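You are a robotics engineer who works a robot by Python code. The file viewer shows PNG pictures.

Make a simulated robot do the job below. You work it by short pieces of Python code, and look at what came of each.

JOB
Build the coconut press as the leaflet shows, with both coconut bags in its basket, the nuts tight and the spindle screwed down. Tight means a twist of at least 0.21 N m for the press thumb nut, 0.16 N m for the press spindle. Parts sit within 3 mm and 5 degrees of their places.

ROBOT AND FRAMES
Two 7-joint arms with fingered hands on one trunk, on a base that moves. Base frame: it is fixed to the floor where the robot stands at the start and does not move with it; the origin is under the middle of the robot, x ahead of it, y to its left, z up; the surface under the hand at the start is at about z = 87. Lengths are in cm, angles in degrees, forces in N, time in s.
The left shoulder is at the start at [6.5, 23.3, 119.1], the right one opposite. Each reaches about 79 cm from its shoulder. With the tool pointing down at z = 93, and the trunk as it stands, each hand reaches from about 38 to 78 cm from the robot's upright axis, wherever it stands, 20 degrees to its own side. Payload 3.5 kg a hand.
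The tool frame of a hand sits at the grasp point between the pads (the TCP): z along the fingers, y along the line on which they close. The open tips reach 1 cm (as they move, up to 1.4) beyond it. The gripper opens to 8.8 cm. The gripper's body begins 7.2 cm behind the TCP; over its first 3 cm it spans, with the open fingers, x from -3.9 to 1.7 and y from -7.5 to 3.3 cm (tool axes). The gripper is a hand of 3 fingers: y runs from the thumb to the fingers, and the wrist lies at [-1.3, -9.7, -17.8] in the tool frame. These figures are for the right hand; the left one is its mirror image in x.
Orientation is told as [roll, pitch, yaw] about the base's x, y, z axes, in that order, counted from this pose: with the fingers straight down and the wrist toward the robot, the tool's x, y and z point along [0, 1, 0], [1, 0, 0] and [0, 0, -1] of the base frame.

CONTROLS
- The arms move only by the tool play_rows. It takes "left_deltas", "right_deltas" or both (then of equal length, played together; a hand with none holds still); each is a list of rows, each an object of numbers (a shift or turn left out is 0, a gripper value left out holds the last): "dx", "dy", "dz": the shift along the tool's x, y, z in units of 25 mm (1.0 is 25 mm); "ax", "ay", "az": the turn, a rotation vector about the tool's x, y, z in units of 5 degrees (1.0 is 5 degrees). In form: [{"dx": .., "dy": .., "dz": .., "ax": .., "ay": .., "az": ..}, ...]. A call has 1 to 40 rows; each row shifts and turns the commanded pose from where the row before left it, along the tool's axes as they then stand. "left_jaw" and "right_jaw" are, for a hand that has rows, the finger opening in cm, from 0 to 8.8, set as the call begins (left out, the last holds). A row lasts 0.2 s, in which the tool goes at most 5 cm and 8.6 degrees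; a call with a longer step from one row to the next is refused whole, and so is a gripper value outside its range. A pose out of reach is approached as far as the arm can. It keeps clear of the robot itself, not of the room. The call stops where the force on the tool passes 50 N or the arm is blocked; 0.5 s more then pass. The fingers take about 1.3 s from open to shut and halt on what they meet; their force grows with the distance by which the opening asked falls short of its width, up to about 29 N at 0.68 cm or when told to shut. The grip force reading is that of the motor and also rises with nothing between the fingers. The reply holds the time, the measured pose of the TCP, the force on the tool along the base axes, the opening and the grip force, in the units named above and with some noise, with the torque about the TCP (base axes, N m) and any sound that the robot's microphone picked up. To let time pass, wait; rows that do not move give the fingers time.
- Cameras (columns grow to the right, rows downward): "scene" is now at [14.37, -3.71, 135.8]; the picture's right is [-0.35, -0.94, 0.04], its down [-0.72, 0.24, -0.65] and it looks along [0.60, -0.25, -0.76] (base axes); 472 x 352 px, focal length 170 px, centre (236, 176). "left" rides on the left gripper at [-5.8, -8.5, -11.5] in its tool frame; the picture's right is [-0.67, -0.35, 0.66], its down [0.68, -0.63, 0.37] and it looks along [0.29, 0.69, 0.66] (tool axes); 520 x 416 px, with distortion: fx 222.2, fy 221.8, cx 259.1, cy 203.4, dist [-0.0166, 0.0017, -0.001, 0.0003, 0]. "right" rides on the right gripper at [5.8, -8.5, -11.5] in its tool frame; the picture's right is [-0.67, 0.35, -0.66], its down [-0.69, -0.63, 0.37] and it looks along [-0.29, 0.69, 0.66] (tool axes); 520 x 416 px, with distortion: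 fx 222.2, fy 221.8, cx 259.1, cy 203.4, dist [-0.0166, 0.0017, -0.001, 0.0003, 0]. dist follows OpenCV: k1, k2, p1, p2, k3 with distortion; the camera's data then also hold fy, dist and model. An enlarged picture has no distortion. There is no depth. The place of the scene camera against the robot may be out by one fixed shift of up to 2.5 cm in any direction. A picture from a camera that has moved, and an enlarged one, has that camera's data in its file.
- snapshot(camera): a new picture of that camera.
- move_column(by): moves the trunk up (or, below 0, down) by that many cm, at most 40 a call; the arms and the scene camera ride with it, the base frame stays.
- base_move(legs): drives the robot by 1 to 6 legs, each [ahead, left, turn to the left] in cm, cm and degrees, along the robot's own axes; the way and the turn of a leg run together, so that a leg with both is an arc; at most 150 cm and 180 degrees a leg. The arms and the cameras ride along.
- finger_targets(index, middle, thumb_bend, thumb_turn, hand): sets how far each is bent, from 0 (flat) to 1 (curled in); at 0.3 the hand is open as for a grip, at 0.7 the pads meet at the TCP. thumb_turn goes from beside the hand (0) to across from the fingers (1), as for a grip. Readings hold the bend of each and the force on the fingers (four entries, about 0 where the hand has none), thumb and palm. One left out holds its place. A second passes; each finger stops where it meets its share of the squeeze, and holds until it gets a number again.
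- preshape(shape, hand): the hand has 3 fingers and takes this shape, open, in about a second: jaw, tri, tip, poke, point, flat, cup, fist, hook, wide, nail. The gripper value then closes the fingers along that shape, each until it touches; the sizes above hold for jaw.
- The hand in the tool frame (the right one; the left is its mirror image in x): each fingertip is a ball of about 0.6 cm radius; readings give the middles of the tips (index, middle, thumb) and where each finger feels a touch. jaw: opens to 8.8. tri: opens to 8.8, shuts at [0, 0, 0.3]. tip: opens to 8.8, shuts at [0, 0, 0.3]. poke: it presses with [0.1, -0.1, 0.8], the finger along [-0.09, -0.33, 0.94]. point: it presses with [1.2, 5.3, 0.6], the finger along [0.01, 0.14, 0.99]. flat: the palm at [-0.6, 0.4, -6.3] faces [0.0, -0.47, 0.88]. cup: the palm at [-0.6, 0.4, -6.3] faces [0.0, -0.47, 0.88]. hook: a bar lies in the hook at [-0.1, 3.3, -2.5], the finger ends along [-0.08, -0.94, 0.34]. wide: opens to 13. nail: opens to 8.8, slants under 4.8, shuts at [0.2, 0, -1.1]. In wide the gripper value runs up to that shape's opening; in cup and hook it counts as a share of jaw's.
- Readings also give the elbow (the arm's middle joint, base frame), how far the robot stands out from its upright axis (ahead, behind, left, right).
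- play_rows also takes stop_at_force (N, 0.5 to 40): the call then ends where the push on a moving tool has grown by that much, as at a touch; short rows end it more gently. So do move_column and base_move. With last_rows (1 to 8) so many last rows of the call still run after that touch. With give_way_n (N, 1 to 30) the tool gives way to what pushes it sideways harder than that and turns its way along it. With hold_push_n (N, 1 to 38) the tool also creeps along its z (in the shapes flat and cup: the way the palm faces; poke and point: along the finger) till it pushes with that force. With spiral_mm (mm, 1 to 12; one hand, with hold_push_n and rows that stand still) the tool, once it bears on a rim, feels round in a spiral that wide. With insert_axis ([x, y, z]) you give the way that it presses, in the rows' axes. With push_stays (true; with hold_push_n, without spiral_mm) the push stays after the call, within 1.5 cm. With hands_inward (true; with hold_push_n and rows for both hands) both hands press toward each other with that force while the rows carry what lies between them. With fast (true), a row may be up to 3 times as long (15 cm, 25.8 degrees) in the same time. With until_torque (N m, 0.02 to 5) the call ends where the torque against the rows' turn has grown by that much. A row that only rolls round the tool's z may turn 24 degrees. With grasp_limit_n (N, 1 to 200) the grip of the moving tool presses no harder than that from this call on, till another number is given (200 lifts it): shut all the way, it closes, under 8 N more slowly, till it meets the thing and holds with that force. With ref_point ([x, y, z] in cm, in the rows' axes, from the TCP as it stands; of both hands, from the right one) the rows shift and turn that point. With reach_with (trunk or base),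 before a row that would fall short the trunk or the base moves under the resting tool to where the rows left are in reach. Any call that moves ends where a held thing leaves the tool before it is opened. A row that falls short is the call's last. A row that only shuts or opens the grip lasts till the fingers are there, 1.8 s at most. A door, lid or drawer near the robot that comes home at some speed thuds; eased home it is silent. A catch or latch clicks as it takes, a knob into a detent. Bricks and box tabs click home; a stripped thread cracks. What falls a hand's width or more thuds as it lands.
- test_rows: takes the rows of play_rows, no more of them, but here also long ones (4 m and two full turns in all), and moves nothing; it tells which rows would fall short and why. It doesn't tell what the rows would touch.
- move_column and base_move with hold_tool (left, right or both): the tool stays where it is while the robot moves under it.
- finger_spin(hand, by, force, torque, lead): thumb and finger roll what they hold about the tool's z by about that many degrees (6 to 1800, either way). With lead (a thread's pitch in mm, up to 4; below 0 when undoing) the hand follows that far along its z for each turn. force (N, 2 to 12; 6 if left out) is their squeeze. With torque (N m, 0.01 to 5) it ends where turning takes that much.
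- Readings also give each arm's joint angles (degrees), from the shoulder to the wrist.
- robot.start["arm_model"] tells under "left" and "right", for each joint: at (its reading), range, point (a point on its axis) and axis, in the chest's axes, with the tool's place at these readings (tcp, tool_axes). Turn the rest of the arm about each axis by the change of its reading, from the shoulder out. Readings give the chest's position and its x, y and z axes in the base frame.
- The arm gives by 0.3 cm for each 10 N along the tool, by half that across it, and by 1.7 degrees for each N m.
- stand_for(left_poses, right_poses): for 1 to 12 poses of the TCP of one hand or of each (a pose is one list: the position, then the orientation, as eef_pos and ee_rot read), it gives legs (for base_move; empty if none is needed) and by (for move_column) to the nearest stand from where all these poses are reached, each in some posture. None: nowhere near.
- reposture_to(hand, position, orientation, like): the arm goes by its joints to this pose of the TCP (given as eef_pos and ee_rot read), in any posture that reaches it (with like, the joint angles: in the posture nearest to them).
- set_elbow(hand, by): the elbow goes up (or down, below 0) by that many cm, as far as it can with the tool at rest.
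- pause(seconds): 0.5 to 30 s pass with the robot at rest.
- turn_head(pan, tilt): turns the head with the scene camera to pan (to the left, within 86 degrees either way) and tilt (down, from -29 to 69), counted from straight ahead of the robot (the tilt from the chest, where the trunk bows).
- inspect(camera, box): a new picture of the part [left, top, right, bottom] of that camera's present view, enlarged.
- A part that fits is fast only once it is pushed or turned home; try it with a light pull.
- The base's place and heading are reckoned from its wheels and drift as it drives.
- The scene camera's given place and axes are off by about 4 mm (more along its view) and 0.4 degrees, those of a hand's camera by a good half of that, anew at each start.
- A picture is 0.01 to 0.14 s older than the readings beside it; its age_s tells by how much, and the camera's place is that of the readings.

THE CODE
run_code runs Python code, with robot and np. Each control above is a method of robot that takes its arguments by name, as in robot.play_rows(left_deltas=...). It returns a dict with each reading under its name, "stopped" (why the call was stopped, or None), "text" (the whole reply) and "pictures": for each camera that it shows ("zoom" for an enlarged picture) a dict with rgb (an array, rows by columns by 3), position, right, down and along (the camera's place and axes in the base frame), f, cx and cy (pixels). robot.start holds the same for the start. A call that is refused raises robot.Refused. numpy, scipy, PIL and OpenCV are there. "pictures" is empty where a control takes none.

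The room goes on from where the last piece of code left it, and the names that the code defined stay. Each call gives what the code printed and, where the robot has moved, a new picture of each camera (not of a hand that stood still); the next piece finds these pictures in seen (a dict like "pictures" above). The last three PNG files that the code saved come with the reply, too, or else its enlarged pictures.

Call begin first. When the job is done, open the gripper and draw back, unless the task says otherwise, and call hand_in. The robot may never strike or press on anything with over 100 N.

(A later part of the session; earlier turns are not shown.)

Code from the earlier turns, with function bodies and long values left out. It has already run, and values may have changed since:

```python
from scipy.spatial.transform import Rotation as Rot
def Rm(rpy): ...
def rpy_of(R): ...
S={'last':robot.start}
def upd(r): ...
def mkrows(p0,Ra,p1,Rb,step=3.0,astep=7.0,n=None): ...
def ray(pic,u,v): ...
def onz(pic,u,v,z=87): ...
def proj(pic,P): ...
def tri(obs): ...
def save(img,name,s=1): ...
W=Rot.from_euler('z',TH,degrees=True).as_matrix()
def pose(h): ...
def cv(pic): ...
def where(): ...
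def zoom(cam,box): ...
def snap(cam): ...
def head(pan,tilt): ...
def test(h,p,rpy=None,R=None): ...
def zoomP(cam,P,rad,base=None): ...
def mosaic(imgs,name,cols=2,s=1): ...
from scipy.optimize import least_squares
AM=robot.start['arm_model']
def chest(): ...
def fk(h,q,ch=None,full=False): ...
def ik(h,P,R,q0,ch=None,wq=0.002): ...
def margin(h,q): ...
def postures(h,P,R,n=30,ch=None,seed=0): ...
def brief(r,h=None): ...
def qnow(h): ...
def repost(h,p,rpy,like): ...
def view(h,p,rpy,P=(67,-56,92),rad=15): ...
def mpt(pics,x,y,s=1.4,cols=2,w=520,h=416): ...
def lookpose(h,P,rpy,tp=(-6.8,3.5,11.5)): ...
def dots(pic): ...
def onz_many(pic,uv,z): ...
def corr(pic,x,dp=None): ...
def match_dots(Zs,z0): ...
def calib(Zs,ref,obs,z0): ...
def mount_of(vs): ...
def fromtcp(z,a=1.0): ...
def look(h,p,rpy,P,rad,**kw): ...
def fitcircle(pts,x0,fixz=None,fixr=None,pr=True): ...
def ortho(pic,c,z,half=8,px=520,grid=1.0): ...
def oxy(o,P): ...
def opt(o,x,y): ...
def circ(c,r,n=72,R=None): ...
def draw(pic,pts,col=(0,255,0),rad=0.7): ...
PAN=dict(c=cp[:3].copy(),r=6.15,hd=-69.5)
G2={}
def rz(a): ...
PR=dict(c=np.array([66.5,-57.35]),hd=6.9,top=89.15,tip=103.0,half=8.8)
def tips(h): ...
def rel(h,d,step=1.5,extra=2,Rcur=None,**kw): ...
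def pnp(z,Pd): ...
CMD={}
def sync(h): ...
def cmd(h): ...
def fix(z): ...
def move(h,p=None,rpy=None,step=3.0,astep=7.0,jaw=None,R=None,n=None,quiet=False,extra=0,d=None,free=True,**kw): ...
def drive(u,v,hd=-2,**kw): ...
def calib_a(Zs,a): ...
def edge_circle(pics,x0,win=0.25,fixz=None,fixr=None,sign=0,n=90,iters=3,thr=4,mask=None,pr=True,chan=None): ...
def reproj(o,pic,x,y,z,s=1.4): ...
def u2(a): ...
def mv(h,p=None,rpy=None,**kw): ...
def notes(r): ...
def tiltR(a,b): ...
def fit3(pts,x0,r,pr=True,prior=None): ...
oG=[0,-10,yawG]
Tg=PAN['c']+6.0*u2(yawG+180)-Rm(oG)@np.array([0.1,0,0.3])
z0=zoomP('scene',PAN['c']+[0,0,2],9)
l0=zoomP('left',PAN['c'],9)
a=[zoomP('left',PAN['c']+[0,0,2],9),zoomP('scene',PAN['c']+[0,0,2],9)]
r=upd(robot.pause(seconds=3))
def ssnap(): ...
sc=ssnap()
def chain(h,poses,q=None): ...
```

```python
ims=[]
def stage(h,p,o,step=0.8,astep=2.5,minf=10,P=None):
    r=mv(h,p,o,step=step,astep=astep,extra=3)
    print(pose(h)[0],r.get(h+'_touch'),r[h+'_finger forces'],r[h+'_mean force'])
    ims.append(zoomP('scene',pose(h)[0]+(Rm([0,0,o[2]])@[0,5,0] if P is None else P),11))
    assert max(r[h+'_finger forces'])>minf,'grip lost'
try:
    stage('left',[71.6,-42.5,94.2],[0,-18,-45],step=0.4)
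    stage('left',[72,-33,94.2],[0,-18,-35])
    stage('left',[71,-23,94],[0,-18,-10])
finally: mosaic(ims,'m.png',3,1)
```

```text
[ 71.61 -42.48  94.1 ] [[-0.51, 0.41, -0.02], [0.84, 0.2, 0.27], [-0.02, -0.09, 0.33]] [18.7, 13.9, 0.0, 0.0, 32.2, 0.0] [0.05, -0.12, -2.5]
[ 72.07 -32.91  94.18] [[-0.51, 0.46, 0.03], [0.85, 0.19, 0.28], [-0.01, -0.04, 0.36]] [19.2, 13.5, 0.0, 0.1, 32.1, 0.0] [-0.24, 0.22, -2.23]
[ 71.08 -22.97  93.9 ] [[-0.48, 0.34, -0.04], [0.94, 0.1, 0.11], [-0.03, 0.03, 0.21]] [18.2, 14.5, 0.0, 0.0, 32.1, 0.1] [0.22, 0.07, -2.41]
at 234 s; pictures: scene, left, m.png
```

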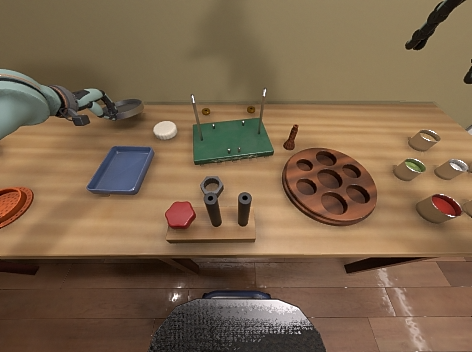

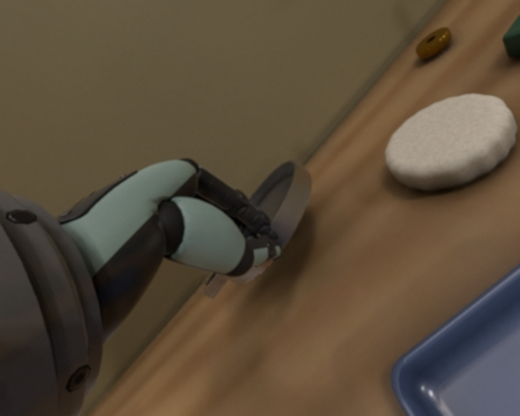

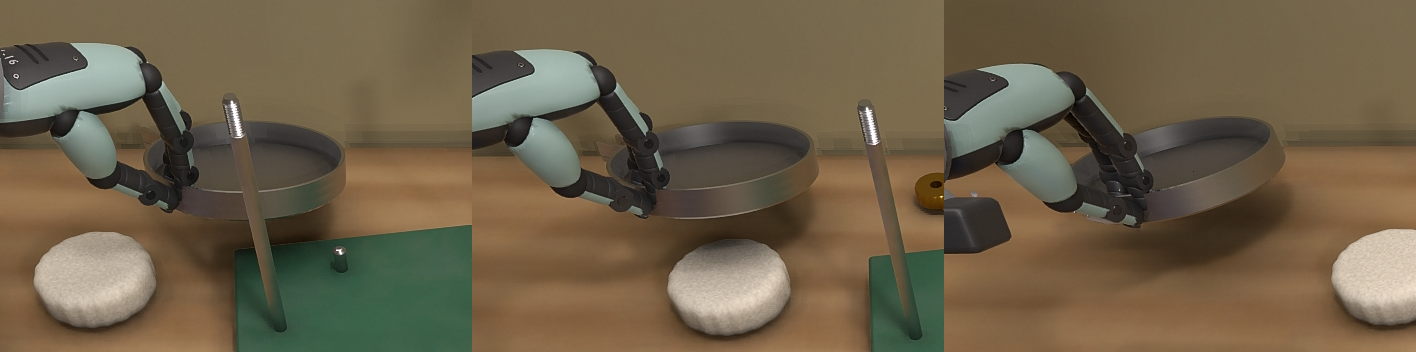

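```python
ims=[]
try:
    stage('left',[69,-19,92.8],[0,-18,30])
    stage('left',[65,-16,92.3],[0,-18,68])
    r=move('left',[65,-16,88.2],[0,-10,68],step=0.25,astep=1,extra=2,stop_at_force=4.5)
    print(r.get('left_touch'),r.get('left_mean force'))
    ims.append(zoomP('scene',[67,-11,89],11))
finally: mosaic(ims,'m.png',3,1)
```

```text
[ 69.01 -19.08  92.8 ] [[-0.47, 0.42, 0.06], [0.91, 0.23, 0.11], [0.11, -0.17, 0.32]] [17.9, 14.7, 0.0, 0.0, 32.1, 0.1] [0.09, 0.03, -2.77]
[ 64.87 -15.96  92.36] [[-0.45, 0.38, 0.02], [0.91, 0.11, 0.12], [0.09, -0.17, 0.29]] [17.4, 14.6, 0.1, 0.1, 31.7, 0.2] [-0.12, -0.1, -2.44]
left pos [ 64.81 -15.93  88.16] rot [ -0.1 -10.2  68. ] F [0.09 0.04 1.  ] T [-0.01  0.02  0.01] gap 0.03 gf 29.0 ff [15.4, 11.8, 0.1, 0.0, 26.7, 0.1] q [  53   61  -31   97   79 -141  148]
[[-0.59, 0.13, 0.13], [0.89, -0.04, 0.15], [0.16, -0.26, 0.31]] [0.27, -0.47, 1.21]
at 246 s; pictures: scene, left, m.png
```

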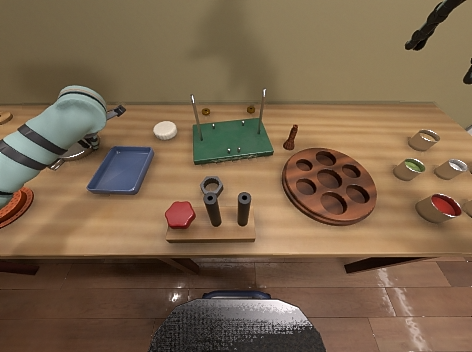

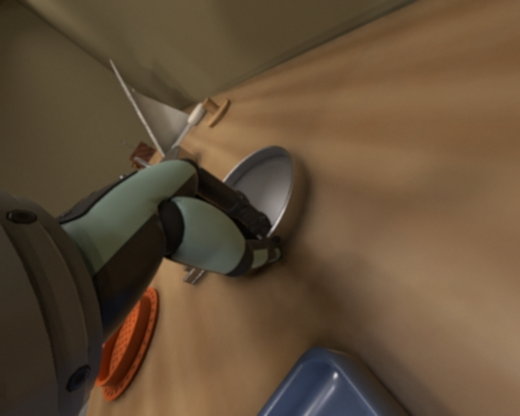

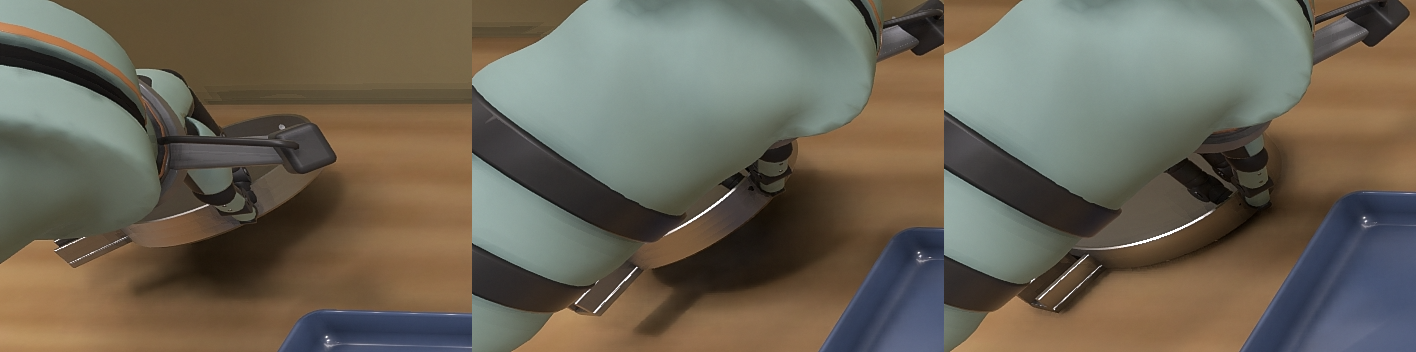

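```python
move('left',d=[0,0,0.25],quiet=True,free=False)
r=move('left',jaw=2.2,extra=5,free=False)
mv('left',d=[0,0,5],step=1)
r=move('left',d=[0,0,4],rpy=[0,0,50],jaw=8.8)
r=upd(robot.set_elbow(hand='left',by=6)); brief(r,'left'); print(W@np.array(r['left_elbow']))
Ppan=np.array([67.1,-10.4,88.85])
Zp=[look('left',lookpose('left',Ppan,o,tp),o,Ppan,10) for o,tp in [([0,8,50],(-6,1,12)),([0,10,0],(-6,2,12))]]
mosaic([draw(ortho(z,Ppan,88.85,10.4),circ(Ppan,6.13)) for z in Zp],'m.png',2,1.4)
```

```text
left pos [ 64.99 -15.88  88.32] rot [ -0.2 -10.1  68. ] F [-0.16  0.15 -0.4 ] T [ 0.01  0.01 -0.05] gap 2.19 gf 0.0 ff [0.0, 0.0, 0.0, 0.1, 0.1, 0.0] q [  53   62  -31   97   79 -142  148]
left pos [ 64.84 -15.98  97.41] rot [ 0.1  0.1 49.8] F [-0.36  0.4   0.2 ] T [0.01 0.   0.01] gap 8.64 gf 0.1 ff [0.1, 0.0, 0.0, 0.0, 0.0, 0.0] q [  58   70  -20   97   93 -135  121]
left pos [ 64.8  -15.96  97.37] rot [ 0.1  0.1 49.9] F [-0.87  0.32  0.4 ] T [-0.01  0.01  0.02] gap 8.7 gf 0.1 ff [0.0, 0.0, 0.1, 0.1, 0.1, 0.1] q [  68   79  -40   97   94 -119  120]
[ 33.09  -8.66 110.08]
at 256 s; pictures: scene, left, m.png
```

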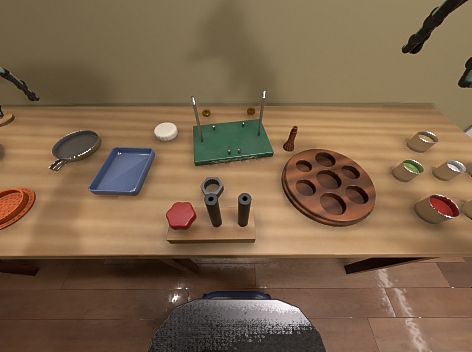

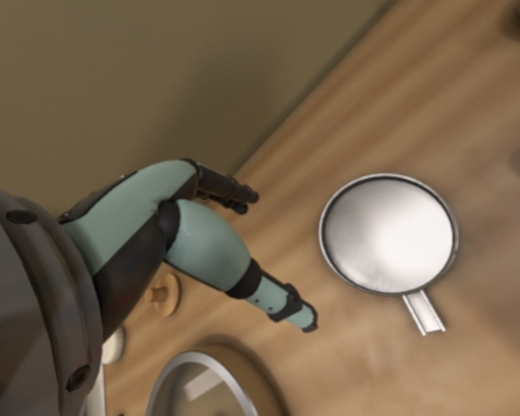

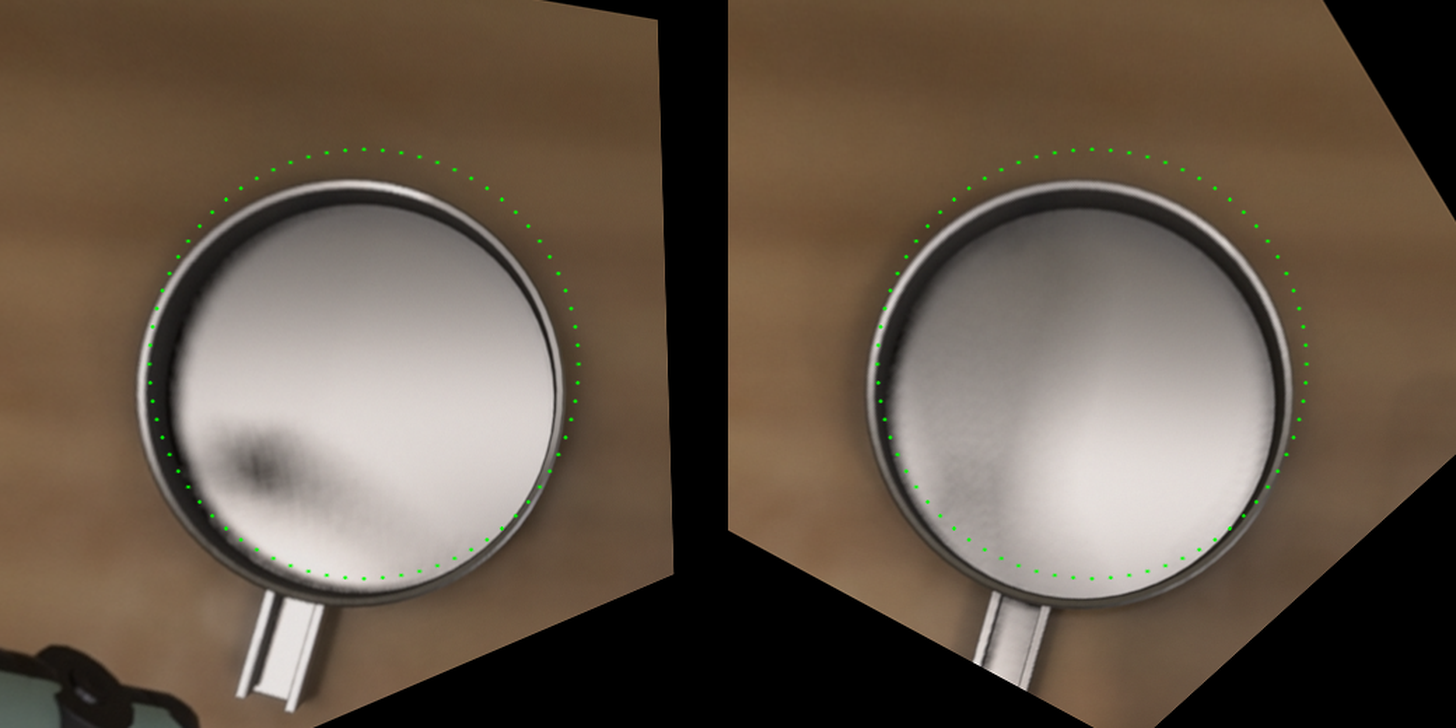

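```python
PAN['c']=np.array([66.27,-10.03,88.85]); PAN['hd']=165.2
for psi in (148,212):
    yG=PAN['hd']+psi-180-180; yP=PR['hd']+psi-180
    Tg=PAN['c']+6*u2(yG+180); Tp=np.r_[PR['c'],0]+6*u2(yP+180); print(psi,yG,yP)
    chain('left',[([*Tg[:2],96],[0,-10,yG]),([*Tg[:2],88.4],[0,-10,yG]),([*Tg[:2],95],[0,-18,yG]),([Tp[0]-9,-38,96],[0,-18,yP]),([Tp[0]-9,Tp[1],96],[0,-18,yP]),([*Tp[:2],95],[0,-18,yP]),([*Tp[:2],90.4],[0,-12,yP])])
```

```text
148 -46.80000000000001 -25.099999999999994
[62.16 -5.66 96.  ] [0, -10, -46.80000000000001] [  43.   69.   12.   59.  130. -111.  -22.] 0.01 34 elb [ 30.  -7. 102.] wr [ 54.   4. 112.]
[62.16 -5.66 88.4 ] [0, -10, -46.80000000000001] [  37.   63.   14.   58.  124. -105.  -31.] 0.0 40 elb [29. -8. 98.] wr [ 54.   4. 104.]
[62.16 -5.66 95.  ] [0, -18, -46.80000000000001] [  39.   66.   17.   58.  132. -108.  -28.] 0.0 32 elb [ 29.  -8. 100.] wr [ 53.   6. 109.]
[ 52.07 -38.    96.  ] [0, -18, -25.099999999999994] [  31.   41.    4.  143.   83. -114.   60.] 0.01 1 elb [ 29. -15.  88.] wr [ 39. -31. 110.]
[ 52.07 -54.8   96.  ] [0, -18, -25.099999999999994] [  49.   16.  -26.  136.   64. -135.   82.] 0.01 8 elb [ 37. -31.  87.] wr [ 39. -47. 110.]
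[ 61.07 -54.8   95.  ] [0, -18, -25.099999999999994] [  54.   21.  -23.  118.   55. -111.   64.] 0.0 26 elb [ 39. -29.  89.] wr [ 48. -47. 109.]
[ 61.07 -54.8   90.4 ] [0, -12, -25.099999999999994] [  52.   20.  -25.  114.   55. -109.   63.] 0.0 30 elb [ 38. -29.  88.] wr [ 50. -48. 106.]
212 17.19999999999999 38.900000000000006
[ 60.54 -11.8   96.  ] [0, -10, 17.19999999999999] [  24.   66.   15.  111.   76. -101.   66.] 0.01 33 elb [24. -6. 98.] wr [ 48. -14. 112.]
[ 60.54 -11.8   88.4 ] [0, -10, 17.19999999999999] [ 17.  59.  12. 110.  63. -90.  61.] 0.0 34 elb [22. -8. 93.] wr [ 48. -14. 104.]
[ 60.54 -11.8   95.  ] [0, -18, 17.19999999999999] [ 18.  62.  17. 116.  64. -92.  63.] 0.0 28 elb [22. -7. 95.] wr [ 46. -15. 109.]
[ 52.83 -38.    96.  ] [0, -18, 38.900000000000006] [ 159.   35. -147.  134.   97.  -73.  172.] 0.92 0 elb [ 34. -35. 136.] wr [ 41. -46. 111.]
[ 52.83 -61.12  96.  ] [0, -18, 38.900000000000006] [ 156.    4. -125.   98.  132.  -87.  168.] 0.01 4 elb [ 33. -51. 131.] wr [ 41. -69. 110.]
[ 61.83 -61.12  95.  ] [0, -18, 38.900000000000006] [ 144.    5. -130.   80.  126.  -88.  156.] 0.0 16 elb [ 38. -50. 126.] wr [ 50. -69. 109.]
[ 61.83 -61.12  90.4 ] [0, -12, 38.900000000000006] [ 138.    5. -130.   79.  123.  -83.  156.] 0.0 16 elb [ 40. -49. 124.] wr [ 51. -68. 106.]
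at 256 s; pictures: none, as the robot has not moved
```

```python
def ik_e(h,P,R,ez,q0,ch=None):
    rg=np.array(AM[h]['range']); ch=ch if ch is not None else chest(); q0=np.clip(q0,rg[:,0]+1,rg[:,1]-1)
    def f(q):
        p,r,pts=fk(h,q,ch,True); return np.r_[p-P,np.degrees(Rot.from_matrix(R.T@r).as_rotvec())*0.3,(pts[3][2]-ez)*0.05,(q-q0)*1e-4]
    s=least_squares(f,q0,bounds=(rg[:,0],rg[:,1]),max_nfev=80); return s.x,np.linalg.norm(s.fun[:6])
def chain_e(h,poses,ez,q=None):
    q=qnow(h) if q is None else q
    for p,o in poses:
        q,e=ik_e(h,np.array(p,float),Rm(o),ez,q); pts=fk(h,q,full=True)[2]; print(np.array(p),np.round(o),np.round(q),round(e,2),round(margin(h,q).min()),'elb',np.round(pts[3]),'wr',np.round(pts[5]))
psi=148; yG=PAN['hd']+psi-360; yP=PR['hd']+psi-180
Tg=PAN['c']+6*u2(yG+180); Tp=np.r_[PR['c'],0]+6*u2(yP+180)
print(qnow('left'),W@np.array(S['last']['left_elbow']))
for ez in (106,114):
    chain_e('left',[([*Tg[:2],96],[0,-10,yG]),([*Tg[:2],88.4],[0,-10,yG]),([*Tg[:2],95],[0,-18,yG]),([58,-20,96],[0,-18,yP]),([Tp[0]-9,-38,96],[0,-18,yP]),([Tp[0]-9,Tp[1],96],[0,-18,yP]),([*Tp[:2],95],[0,-18,yP]),([*Tp[:2],90.4],[0,-12,yP])],ez)
```

```text
[  70.    75.3  -23.1   54.2  106.5 -104.6   25.4] [ 34.54  -9.54 109.96]
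[62.16 -5.66 96.  ] [  0. -10. -47.] [ 42.  80.  -8.  59. 143. -96. -32.] 0.0 21 elb [ 28.  -6. 106.] wr [ 54.   4. 112.]
[62.16 -5.66 88.4 ] [  0. -10. -47.] [ 41.  83. -28.  58. 153. -79. -49.] 0.0 11 elb [ 28.  -5. 106.] wr [ 54.   4. 104.]
[62.16 -5.66 95.  ] [  0. -18. -47.] [ 37.  82. -11.  58. 154. -87. -43.] 0.0 10 elb [ 27.  -5. 106.] wr [ 53.   6. 109.]
[ 58 -20  96] [  0. -18. -25.] [  2.  85.  16. 114. 101. -50.  13.] 0.0 30 elb [ 18.  -3. 106.] wr [ 45. -13. 110.]
[ 52.07 -38.    96.  ] [  0. -18. -25.] [ 37.  83. -18. 144.  69. -70.  73.] 0.0 0 elb [ 27.  -5. 106.] wr [ 39. -31. 110.]
[ 52.07 -54.8   96.  ] [  0. -18. -25.] [  81.   52.  -60.  138.   66. -103.  109.] 0.0 6 elb [ 43. -19. 106.] wr [ 39. -47. 110.]
[ 61.07 -54.8   95.  ] [  0. -18. -25.] [ 81.  52. -61. 120.  60. -83.  90.] 0.0 24 elb [ 43. -19. 106.] wr [ 48. -47. 109.]
[ 61.07 -54.8   90.4 ] [  0. -12. -25.] [ 82.  51. -68. 116.  61. -79.  90.] 0.0 28 elb [ 43. -20. 106.] wr [ 50. -48. 106.]
[62.16 -5.66 96.  ] [  0. -10. -47.] [ 57.  92. -47.  60. 164. -81. -47.] 0.01 0 elb [ 27.  -5. 112.] wr [ 54.   4. 112.]
[62.16 -5.66 88.4 ] [  0. -10. -47.] [ 50.  88. -48.  59. 164. -73. -57.] 0.02 0 elb [ 28.  -5. 109.] wr [ 54.   4. 104.]
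[62.16 -5.66 95.  ] [  0. -18. -47.] [ 41.  88. -26.  59. 164. -81. -50.] 0.02 0 elb [ 26.  -5. 109.] wr [ 53.   6. 109.]
[ 58 -20  96] [  0. -18. -25.] [-14. 100.  21. 113. 107. -30.   6.] 0.0 31 elb [ 18.  -4. 114.] wr [ 45. -13. 110.]
[ 52.07 -38.    96.  ] [  0. -18. -25.] [-10. 147.   8. 140. 164.  30. -44.] 0.45 0 elb [ 26. -17. 131.] wr [ 39. -30. 110.]
[ 52.07 -54.8   96.  ] [  0. -18. -25.] [-66. 147.  70. 138. 164.  62. -78.] 5.82 0 elb [ 36. -16. 119.] wr [ 38. -41. 105.]
[ 61.07 -54.8   95.  ] [  0. -18. -25.] [-66. 147.  67. 120. 164.  38. -65.] 7.22 0 elb [ 36. -16. 119.] wr [ 46. -38. 105.]
[ 61.07 -54.8   90.4 ] [  0. -12. -25.] [-66. 147.  63. 119. 164.  31. -59.] 8.73 0 elb [ 36. -16. 119.] wr [ 47. -37. 103.]
at 256 s; pictures: none, as the robot has not moved
```

```python
r=upd(robot.move_column(by=8,hold_tool='both')); CMD.clear(); where(); brief(r,'left'); print(W@np.array(r['left_elbow']))
def tcp_for(c,yaw,z): return np.r_[np.array(c)+6*u2(yaw+180)[:2],z]
path=[((66,-12),yG,94.5),((62,-25),-40,95.5),((57.5,-38),-35,96.5),((57,-48),-32,96.5),((59.5,-55),-28,96.5),((63,-57),yP,96),(tuple(PR['c']),yP,95)]
for ez in (108,):
    chain_e('left',[([*Tg[:2],96],[0,-10,yG]),([*Tg[:2],88.4],[0,-10,yG])]+[(tcp_for(c,y,z),[0,-18,y]) for c,y,z in path]+[([*Tp[:2],90.4],[0,-12,yP])],ez)
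```

```text
robot [  6.46 -57.09] -2.1000000000000014 chest z 117.02 travel [-25.0, 20.5]
left pos [ 67.28  -4.33 100.94] rot [-0.2 10.  -0.1] F [ 0.55 -0.33 -0.8 ] T [ 0.02 -0.    0.04] gap 8.69 gf 0.1 ff [0.0, 0.0, 0.0, 0.0, 0.0, 0.0] q [ 62  66 -26  46  98 -92  16]
[ 33.38 -11.33 115.08]
[62.16 -5.66 96.  ] [  0. -10. -47.] [  42.   61.    4.   47.  122. -102.  -37.] 0.0 42 elb [ 30.  -9. 108.] wr [ 54.   4. 112.]
[62.16 -5.66 88.4 ] [  0. -10. -47.] [ 43.  64. -20.  38. 137. -86. -55.] 0.0 27 elb [ 30.  -9. 108.] wr [ 54.   4. 104.]
[61.89 -7.63 94.5 ] [  0. -18. -47.] [ 35.  67.  -8.  53. 139. -86. -47.] 0.0 25 elb [ 26.  -8. 108.] wr [ 53.   4. 108.]
[ 57.4  -21.14  95.5 ] [  0 -18 -40] [ 13.  73.  -5. 101. 114. -52. -19.] 0.0 43 elb [ 19.  -5. 108.] wr [ 47. -11. 109.]
[ 52.59 -34.56  96.5 ] [  0 -18 -35] [ 19.  73. -17. 129.  70. -51.  35.] 0.0 15 elb [ 21.  -5. 108.] wr [ 41. -25. 110.]
[ 51.91 -44.82  96.5 ] [  0 -18 -32] [ 44.  66. -45. 135.  51. -67.  70.] 0.0 9 elb [ 29.  -9. 108.] wr [ 40. -36. 110.]
[ 54.2  -52.18  96.5 ] [  0 -18 -28] [ 60.  52. -59. 127.  48. -80.  87.] 0.0 17 elb [ 36. -16. 108.] wr [ 42. -44. 110.]
[ 57.57 -54.45  96.  ] [  0. -18. -25.] [ 64.  46. -61. 118.  47. -80.  88.] 0.0 26 elb [ 38. -19. 108.] wr [ 45. -47. 110.]
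[ 61.07 -54.8   95.  ] [  0. -18. -25.] [ 65.  44. -62. 110.  45. -73.  83.] 0.0 34 elb [ 39. -20. 108.] wr [ 48. -47. 109.]
[ 61.07 -54.8   90.4 ] [  0. -12. -25.] [ 67.  43. -68. 104.  48. -69.  82.] 0.0 40 elb [ 40. -21. 108.] wr [ 50. -48. 106.]
at 258 s; pictures: scene
```

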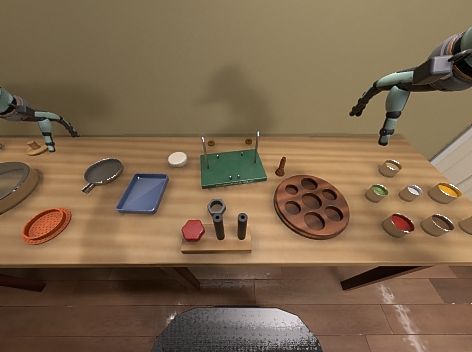

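```python
mv('right',[60,-80,110],[0,10,50]); mv('right',[63,-77,104],[0,10,50]); brief(S['last'],'right')
oG=[0,-10,yG]
Tg=PAN['c']+6.0*u2(yG+180)-Rm(oG)@np.array([0.1,0,0.3])
mv('left',[*Tg[:2],97],oG,jaw=2.2); print(W@np.array(S['last']['left_elbow']))
r=mv('left',[*Tg[:2],91],oG,step=1.5,extra=1)
r=move('left',[*Tg[:2],88.4],oG,step=0.25,extra=1,stop_at_force=2); print(r.get('left_touch'),W@np.array(r['left_elbow']),Tg)
mosaic([zoomP('left',Tg,9),zoomP('scene',Tg+[0,0,1],10)],'m.png',2,1.2)
```

```text
right pos [ 62.99 -77.06 103.99] rot [-0.1 10.  49.7] F [ 0.05 -0.41 -0.3 ] T [ 0.01 -0.01  0.03] gap 8.8 gf 0.2 ff [0.1, 0.0, 0.0, 0.0, 0.1, 0.0] q [ 89  60 -71  83 122 -77  11]
[ 28.84  -8.73 109.94]
left pos [62.18 -5.75 88.45] rot [ -0.1  -9.8 -46.6] F [0.15 0.16 0.6 ] T [ 0.02 -0.05  0.  ] gap 2.14 gf 0.0 ff [0.0, 0.0, 0.0, 0.1, 0.0, 0.0] q [ 41  58  -2  38 123 -93 -51]
None [ 29.71 -10.68 106.7 ] [62.05 -5.69 89.15]
at 268 s; pictures: scene, right, left, m.png
```

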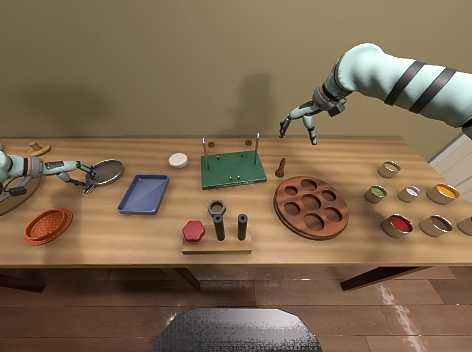

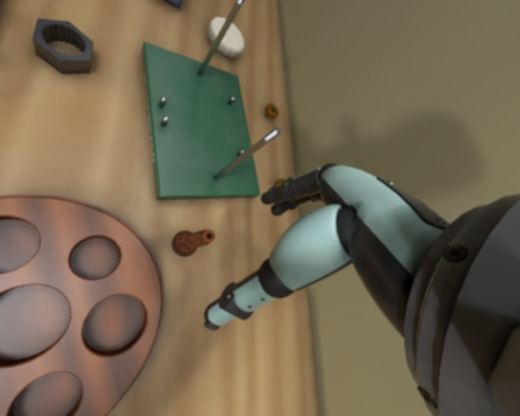

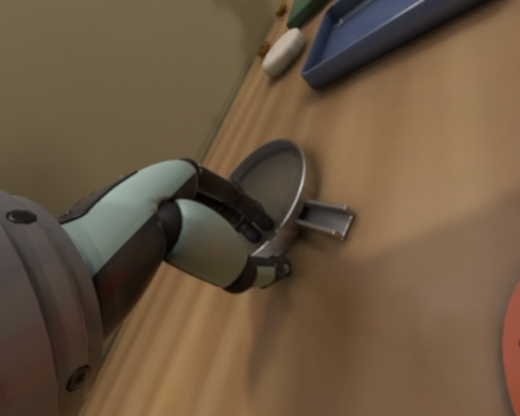

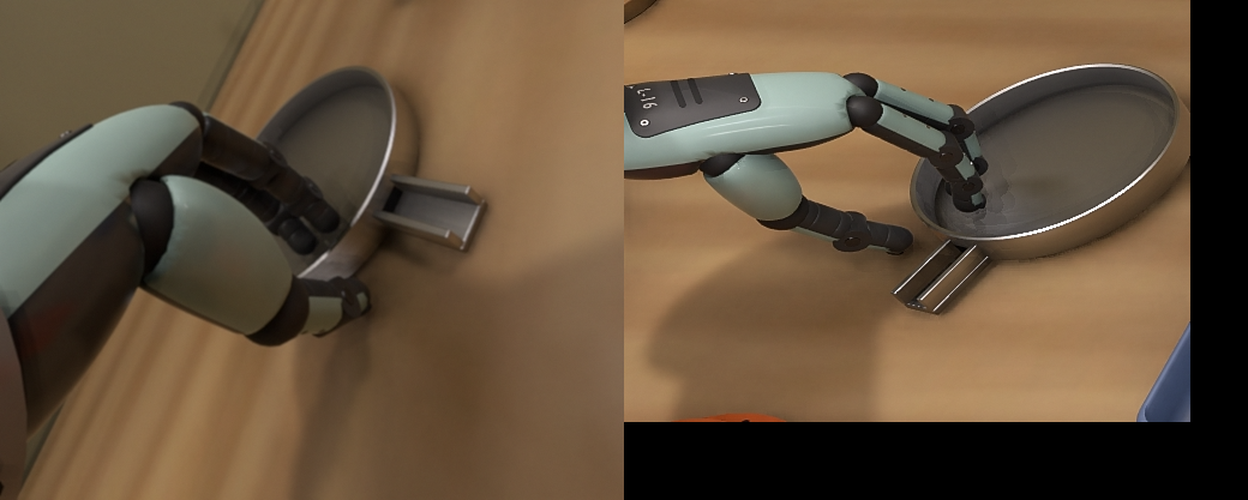

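```python
r=move('left',jaw=0,extra=8,free=False); print(r['left_fingertips'],r.get('left_touch'))
ims=[]
try:
    stage('left',cmd('left')[0]+[0,0,1.5],[0,-14,yG],step=0.3,astep=1)
    stage('left',cmd('left')[0]+[0,0,1.7],[0,-22,yG],step=0.3,astep=1.5)
    r=upd(robot.pause(seconds=3)); print(r.get('left_touch'),r['left_mean force'],r['left_ft_torque'])
    ims.append(zoomP('scene',pose('left')[0]+Rm([0,0,yG])@[0,5,0],11))
finally: mosaic(ims,'m.png',3,1)
```

```text
left pos [62.18 -5.73 88.42] rot [ -0.1  -9.8 -46.6] F [-0.96  0.28  0.2 ] T [0.01 0.   0.  ] gap 0.0 gf 29.3 ff [17.1, 9.8, 0.0, 0.0, 26.4, 0.0] q [ 41  58  -2  38 123 -93 -52]
[[-0.49, 0.43, 0.28], [0.99, 0.39, 0.32], [0.08, -0.52, 0.07]] [[-0.51, 0.11, 0.19], [1.01, 0.12, 0.19], [0.03, -0.17, 0.19]]
[62.09 -5.68 89.96] [[-0.52, 0.2, 0.12], [0.78, 0.1, 0.19], [0.03, -0.25, 0.21]] [18.5, 9.0, 0.1, 0.0, 27.8, 0.1] [0.21, -0.18, -1.84]
[62.04 -5.88 91.48] [[-0.51, 0.3, 0.01], [0.92, 0.35, 0.2], [0.01, -0.18, 0.17]] [20.2, 11.4, 0.0, 0.0, 30.6, 0.1] [-0.02, 0.01, -2.14]
[[-0.48, 0.26, -0.04], [1.07, 0.15, 0.15], [-0.01, -0.16, 0.32]] [0.12, 0.06, -2.43] [0.14, 0.04, 0.04]
at 278 s; pictures: scene, left, m.png
```

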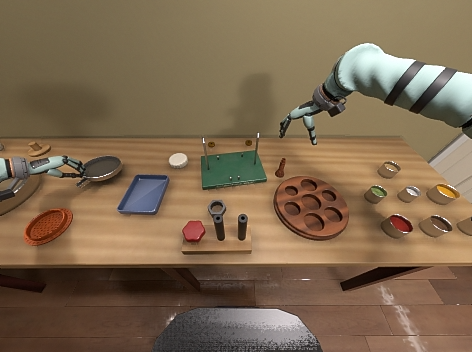

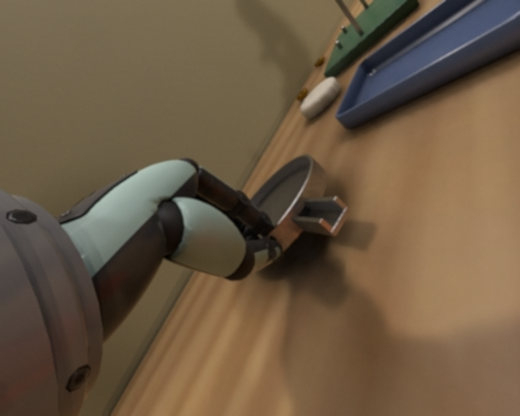

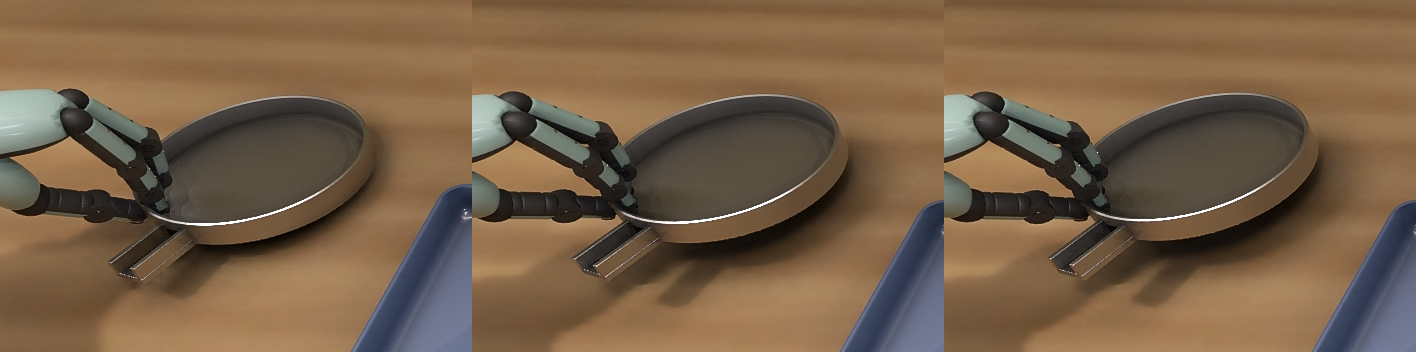

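```python
ims=[]
try:
    for c,y,z in [((66,-12),yG,95),((62,-25),-40,96),((57.5,-38),-35,96.8)]:
        stage('left',tcp_for(c,y,z),[0,-19,y],step=1.0); print('elb',W@np.array(S['last']['left_elbow']),qnow('left'))
finally: mosaic(ims,'m.png',3,1)
```

```text
[61.97 -7.65 94.97] [[-0.57, 0.26, 0.03], [0.96, 0.21, 0.24], [0.0, -0.2, 0.36]] [20.2, 11.8, 0.0, 0.0, 30.7, 0.1] [-0.05, -0.04, -2.34]
elb [ 26.63  -8.5  106.81] [ 34.2  62.4   1.9  52.6 132.6 -91.6 -44. ]
[ 57.31 -21.19  96.02] [[-0.63, 0.28, -0.04], [0.89, 0.14, 0.06], [0.01, -0.21, 0.24]] [19.5, 12.4, 0.1, 0.0, 30.8, 0.1] [0.23, -0.19, -2.17]
elb [ 18.04  -6.45 104.74] [ 12.1  64.7   3.7 100.8 109.9 -61.9 -15.6]
[ 52.49 -34.49  96.69] [[-0.58, 0.32, 0.0], [0.91, 0.09, 0.15], [0.05, -0.18, 0.27]] [18.8, 12.1, 0.0, 0.0, 30.0, 0.0] [0.03, -0.13, -2.36]
elb [ 19.29  -7.54 103.43] [ 13.6  62.2  -6.9 128.4  74.4 -60.6  27.7]
at 288 s; pictures: scene, left, m.png
```

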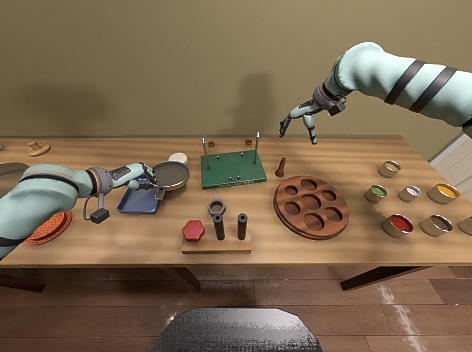

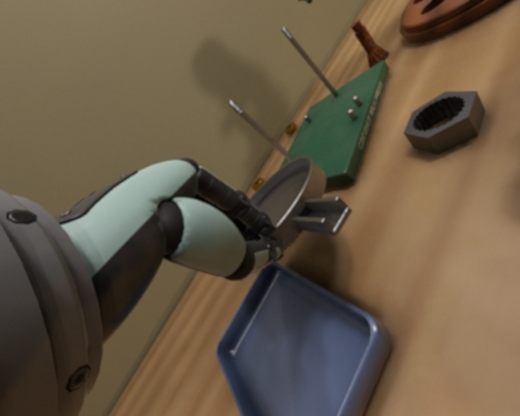

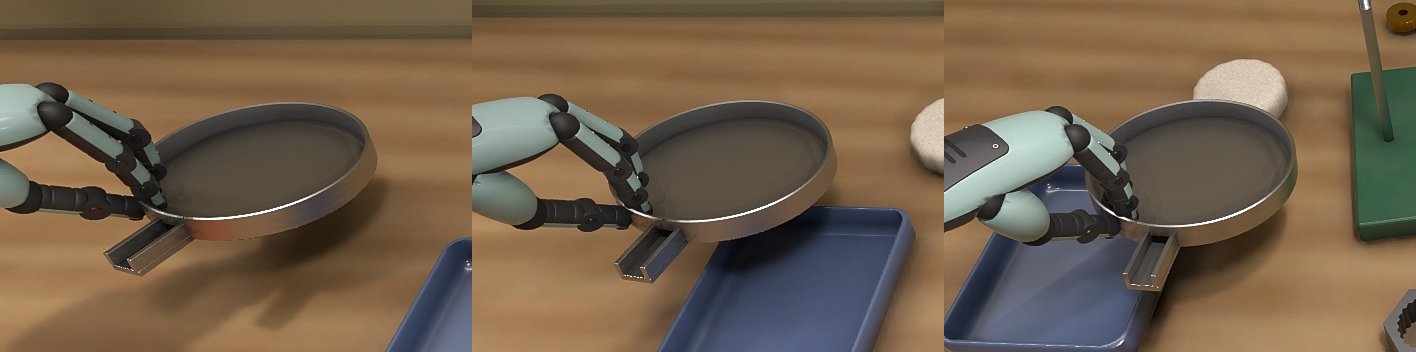

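```python
r=upd(robot.set_elbow(hand='left',by=5)); print(W@np.array(r['left_elbow']),qnow('left'),r['left_finger forces'])
ims=[]
stage('left',tcp_for((56.8,-47),-32,97),[0,-19,-32],step=1.0); print('elb',W@np.array(S['last']['left_elbow']),qnow('left'))
Pc=np.array([56.8,-47,96.5])
A=[fix(zoomP('left',Pc,10)),fix(zoomP('right',Pc,10)),fix(zoomP('scene',Pc,10)),fix(zoomP('scene',[44,-50,98],12))]
mosaic(A,'m.png',2,1.4)
```

```text
[ 19.67  -5.3  108.48] [ 17.1  73.7 -15.1 129.   70.4 -49.1  33.3] [18.7, 12.2, 0.0, 0.0, 30.0, 0.0]
[ 51.69 -43.94  96.84] [[-0.66, 0.24, 0.03], [0.93, 0.0, 0.15], [0.03, -0.33, 0.35]] [18.6, 12.0, 0.0, 0.1, 29.7, 0.0] [0.07, -0.15, -2.1]
elb [ 26.25 -10.71 102.33] [ 31.3  56.7 -27.6 135.4  56.6 -74.8  58.4]
at 292 s; pictures: scene, left, m.png
```

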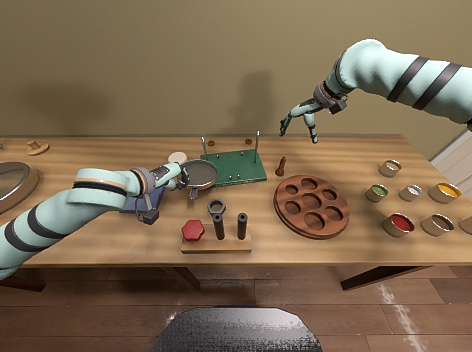

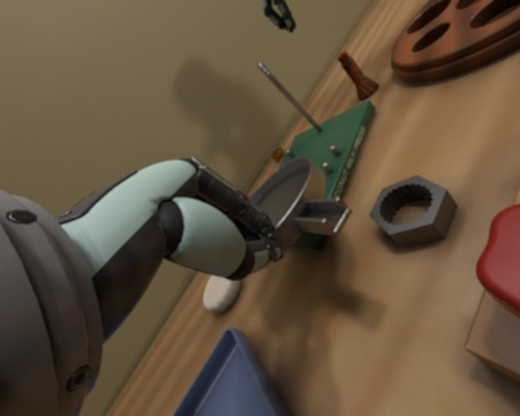

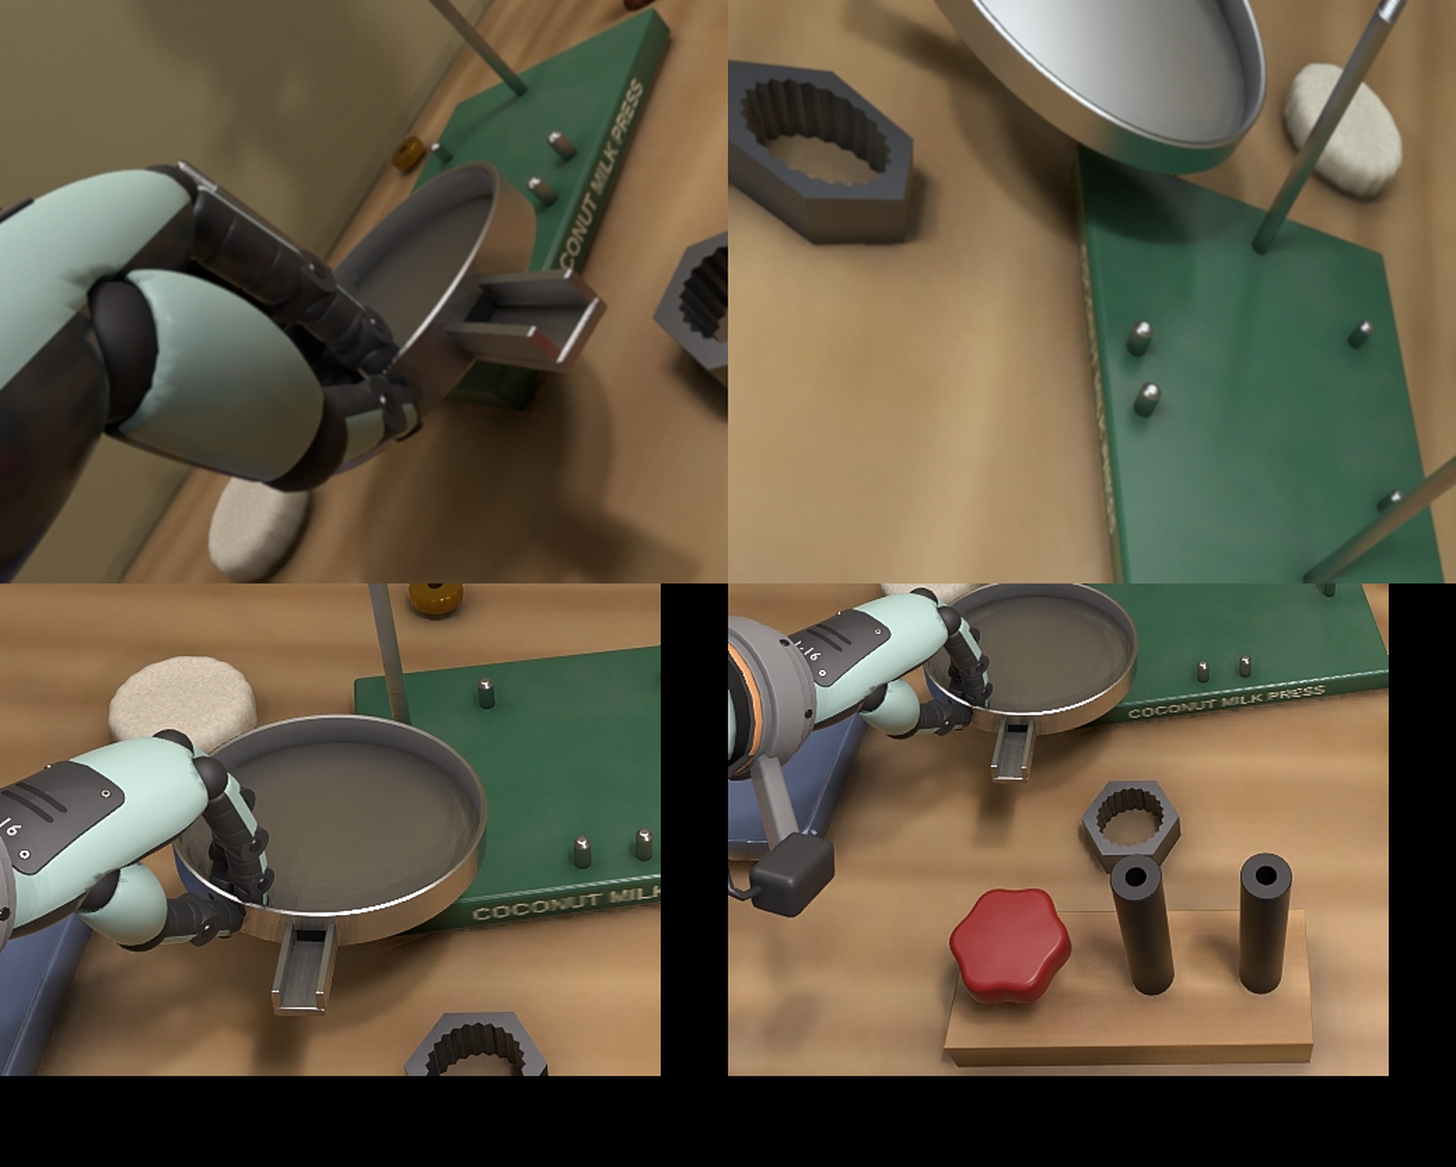

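```python
cl=[(330,268),(380,213),(440,174),(480,163),(501,185),(488,245),(455,305),(410,358),(1010,55),(1080,105),(1150,135),(1200,142),(1250,125),(1266,80),(1255,30),(172,835),(280,722),(350,714),(420,730),(470,770),(487,820),(470,868),(420,900),(330,918),(250,905)]
x=fit3([mpt(A,*c) for c in cl],[56.8,-47,96.3,0,8],6.13)
a,e=tri([mpt(A,531,329),mpt(A,274,992)]); b,e2=tri([mpt(A,570,269),mpt(A,329,992)]); m=(a+b)/2-x[:3]
print(a,b,e,e2,'spout',np.degrees(np.arctan2(m[1],m[0])), np.linalg.norm(m))
P,R=pose('left'); print('in tool',R.T@(x[:3]-P), P, rpy_of(R))
PANT=dict(c=R.T@(x[:3]-P),n=R.T@tiltR(*x[3:5])[:,2],s=R.T@((a+b)/2-P))
B=[draw(draw(z,circ(x,6.13,R=tiltR(*x[3:5]))),[G2[k] for k in('pFL','pFR','pBL','pBR','footL','footR')],(255,0,0),1.2) for z in A[:3]]
mosaic(B,'m.png',3,1)
```

```text
circle3 [ 56.96 -46.92  96.22   4.59   5.06] rms 0.208
[ 47.37 -46.21  97.22] [ 47.71 -47.97  96.68] [0.03, 0.03] [0.06, 0.06] spout -178.9434696380829 9.452589232483843
in tool [0.26 5.53 2.53] [ 51.69 -43.94  96.84] [  0.1 -18.8 -32. ]
at 292 s; pictures: m.png
```

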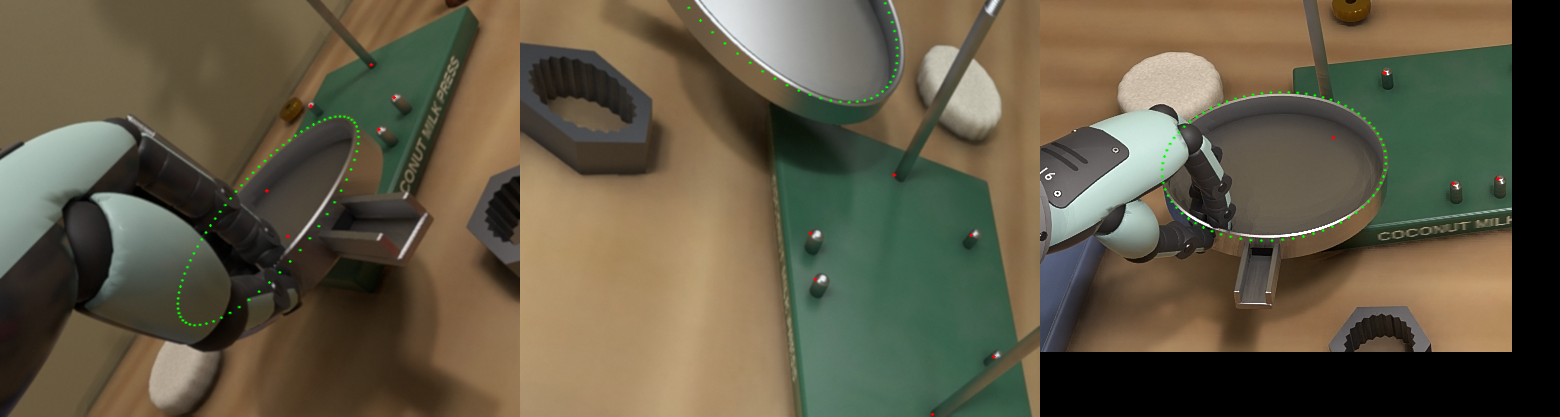

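```python
def pan_tcp(c,o,z):
    v=Rm(o)@PANT['c']; return np.r_[np.array(c)-v[:2],z]
ims=[]
oP=[0,-19,-26]
stage('left',pan_tcp((58.5,-54),[0,-19,-29],97),[0,-19,-29],step=0.8); print('elb',W@np.array(S['last']['left_elbow']))
stage('left',pan_tcp((63,-57.2),oP,96.8),oP,step=0.8); print('elb',W@np.array(S['last']['left_elbow']))
stage('left',pan_tcp(PR['c'],oP,96),oP,step=0.8); print('elb',W@np.array(S['last']['left_elbow']))
r=upd(robot.set_elbow(hand='left',by=6)); print(W@np.array(r['left_elbow']),qnow('left'))
stage('left',pan_tcp(PR['c'],oP,93.4),oP,step=0.5)
Pc=np.r_[PR['c'],91]
def three(P=None,rad=9.5,name='m.png',s=1.4):
    P=Pc if P is None else P
    A=[fix(zoomP('left',P,rad)),fix(zoomP('right',P,rad)),fix(zoomP('scene',P,rad))]
    mosaic(A,name,2,s); return A
A=three()
```

```text
[ 53.02 -51.15  97.07] [[-0.63, 0.31, 0.04], [0.94, 0.07, 0.16], [0.0, -0.28, 0.26]] [18.5, 11.9, 0.0, 0.0, 29.4, 0.0] [0.16, -0.11, -2.48]
elb [ 31.59 -17.93  99.18]
[ 57.58 -54.85  96.71] [[-0.57, 0.2, 0.03], [0.97, 0.14, 0.1], [-0.02, -0.28, 0.28]] [18.3, 12.0, 0.0, 0.1, 29.4, 0.0] [-0.03, -0.04, -2.44]
elb [ 34.75 -22.46  99.17]
[ 60.98 -54.93  96.12] [[-0.6, 0.24, 0.04], [0.93, 0.09, 0.1], [-0.03, -0.29, 0.24]] [18.3, 12.0, 0.1, 0.0, 29.4, 0.0] [-0.06, -0.36, -2.5]
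elb [ 35.56 -23.14 100.01]
[ 37.69 -20.15 106.11] [ 60.   42.4 -54.3 111.3  45.9 -75.5  76.9]
[ 60.86 -54.89  93.36] [[-0.55, 0.27, -0.03], [0.97, 0.13, 0.13], [0.0, -0.28, 0.36]] [18.8, 11.7, 0.0, 0.0, 28.9, 0.0] [-0.14, 0.26, -2.3]
at 302 s; pictures: scene, left, m.png
```

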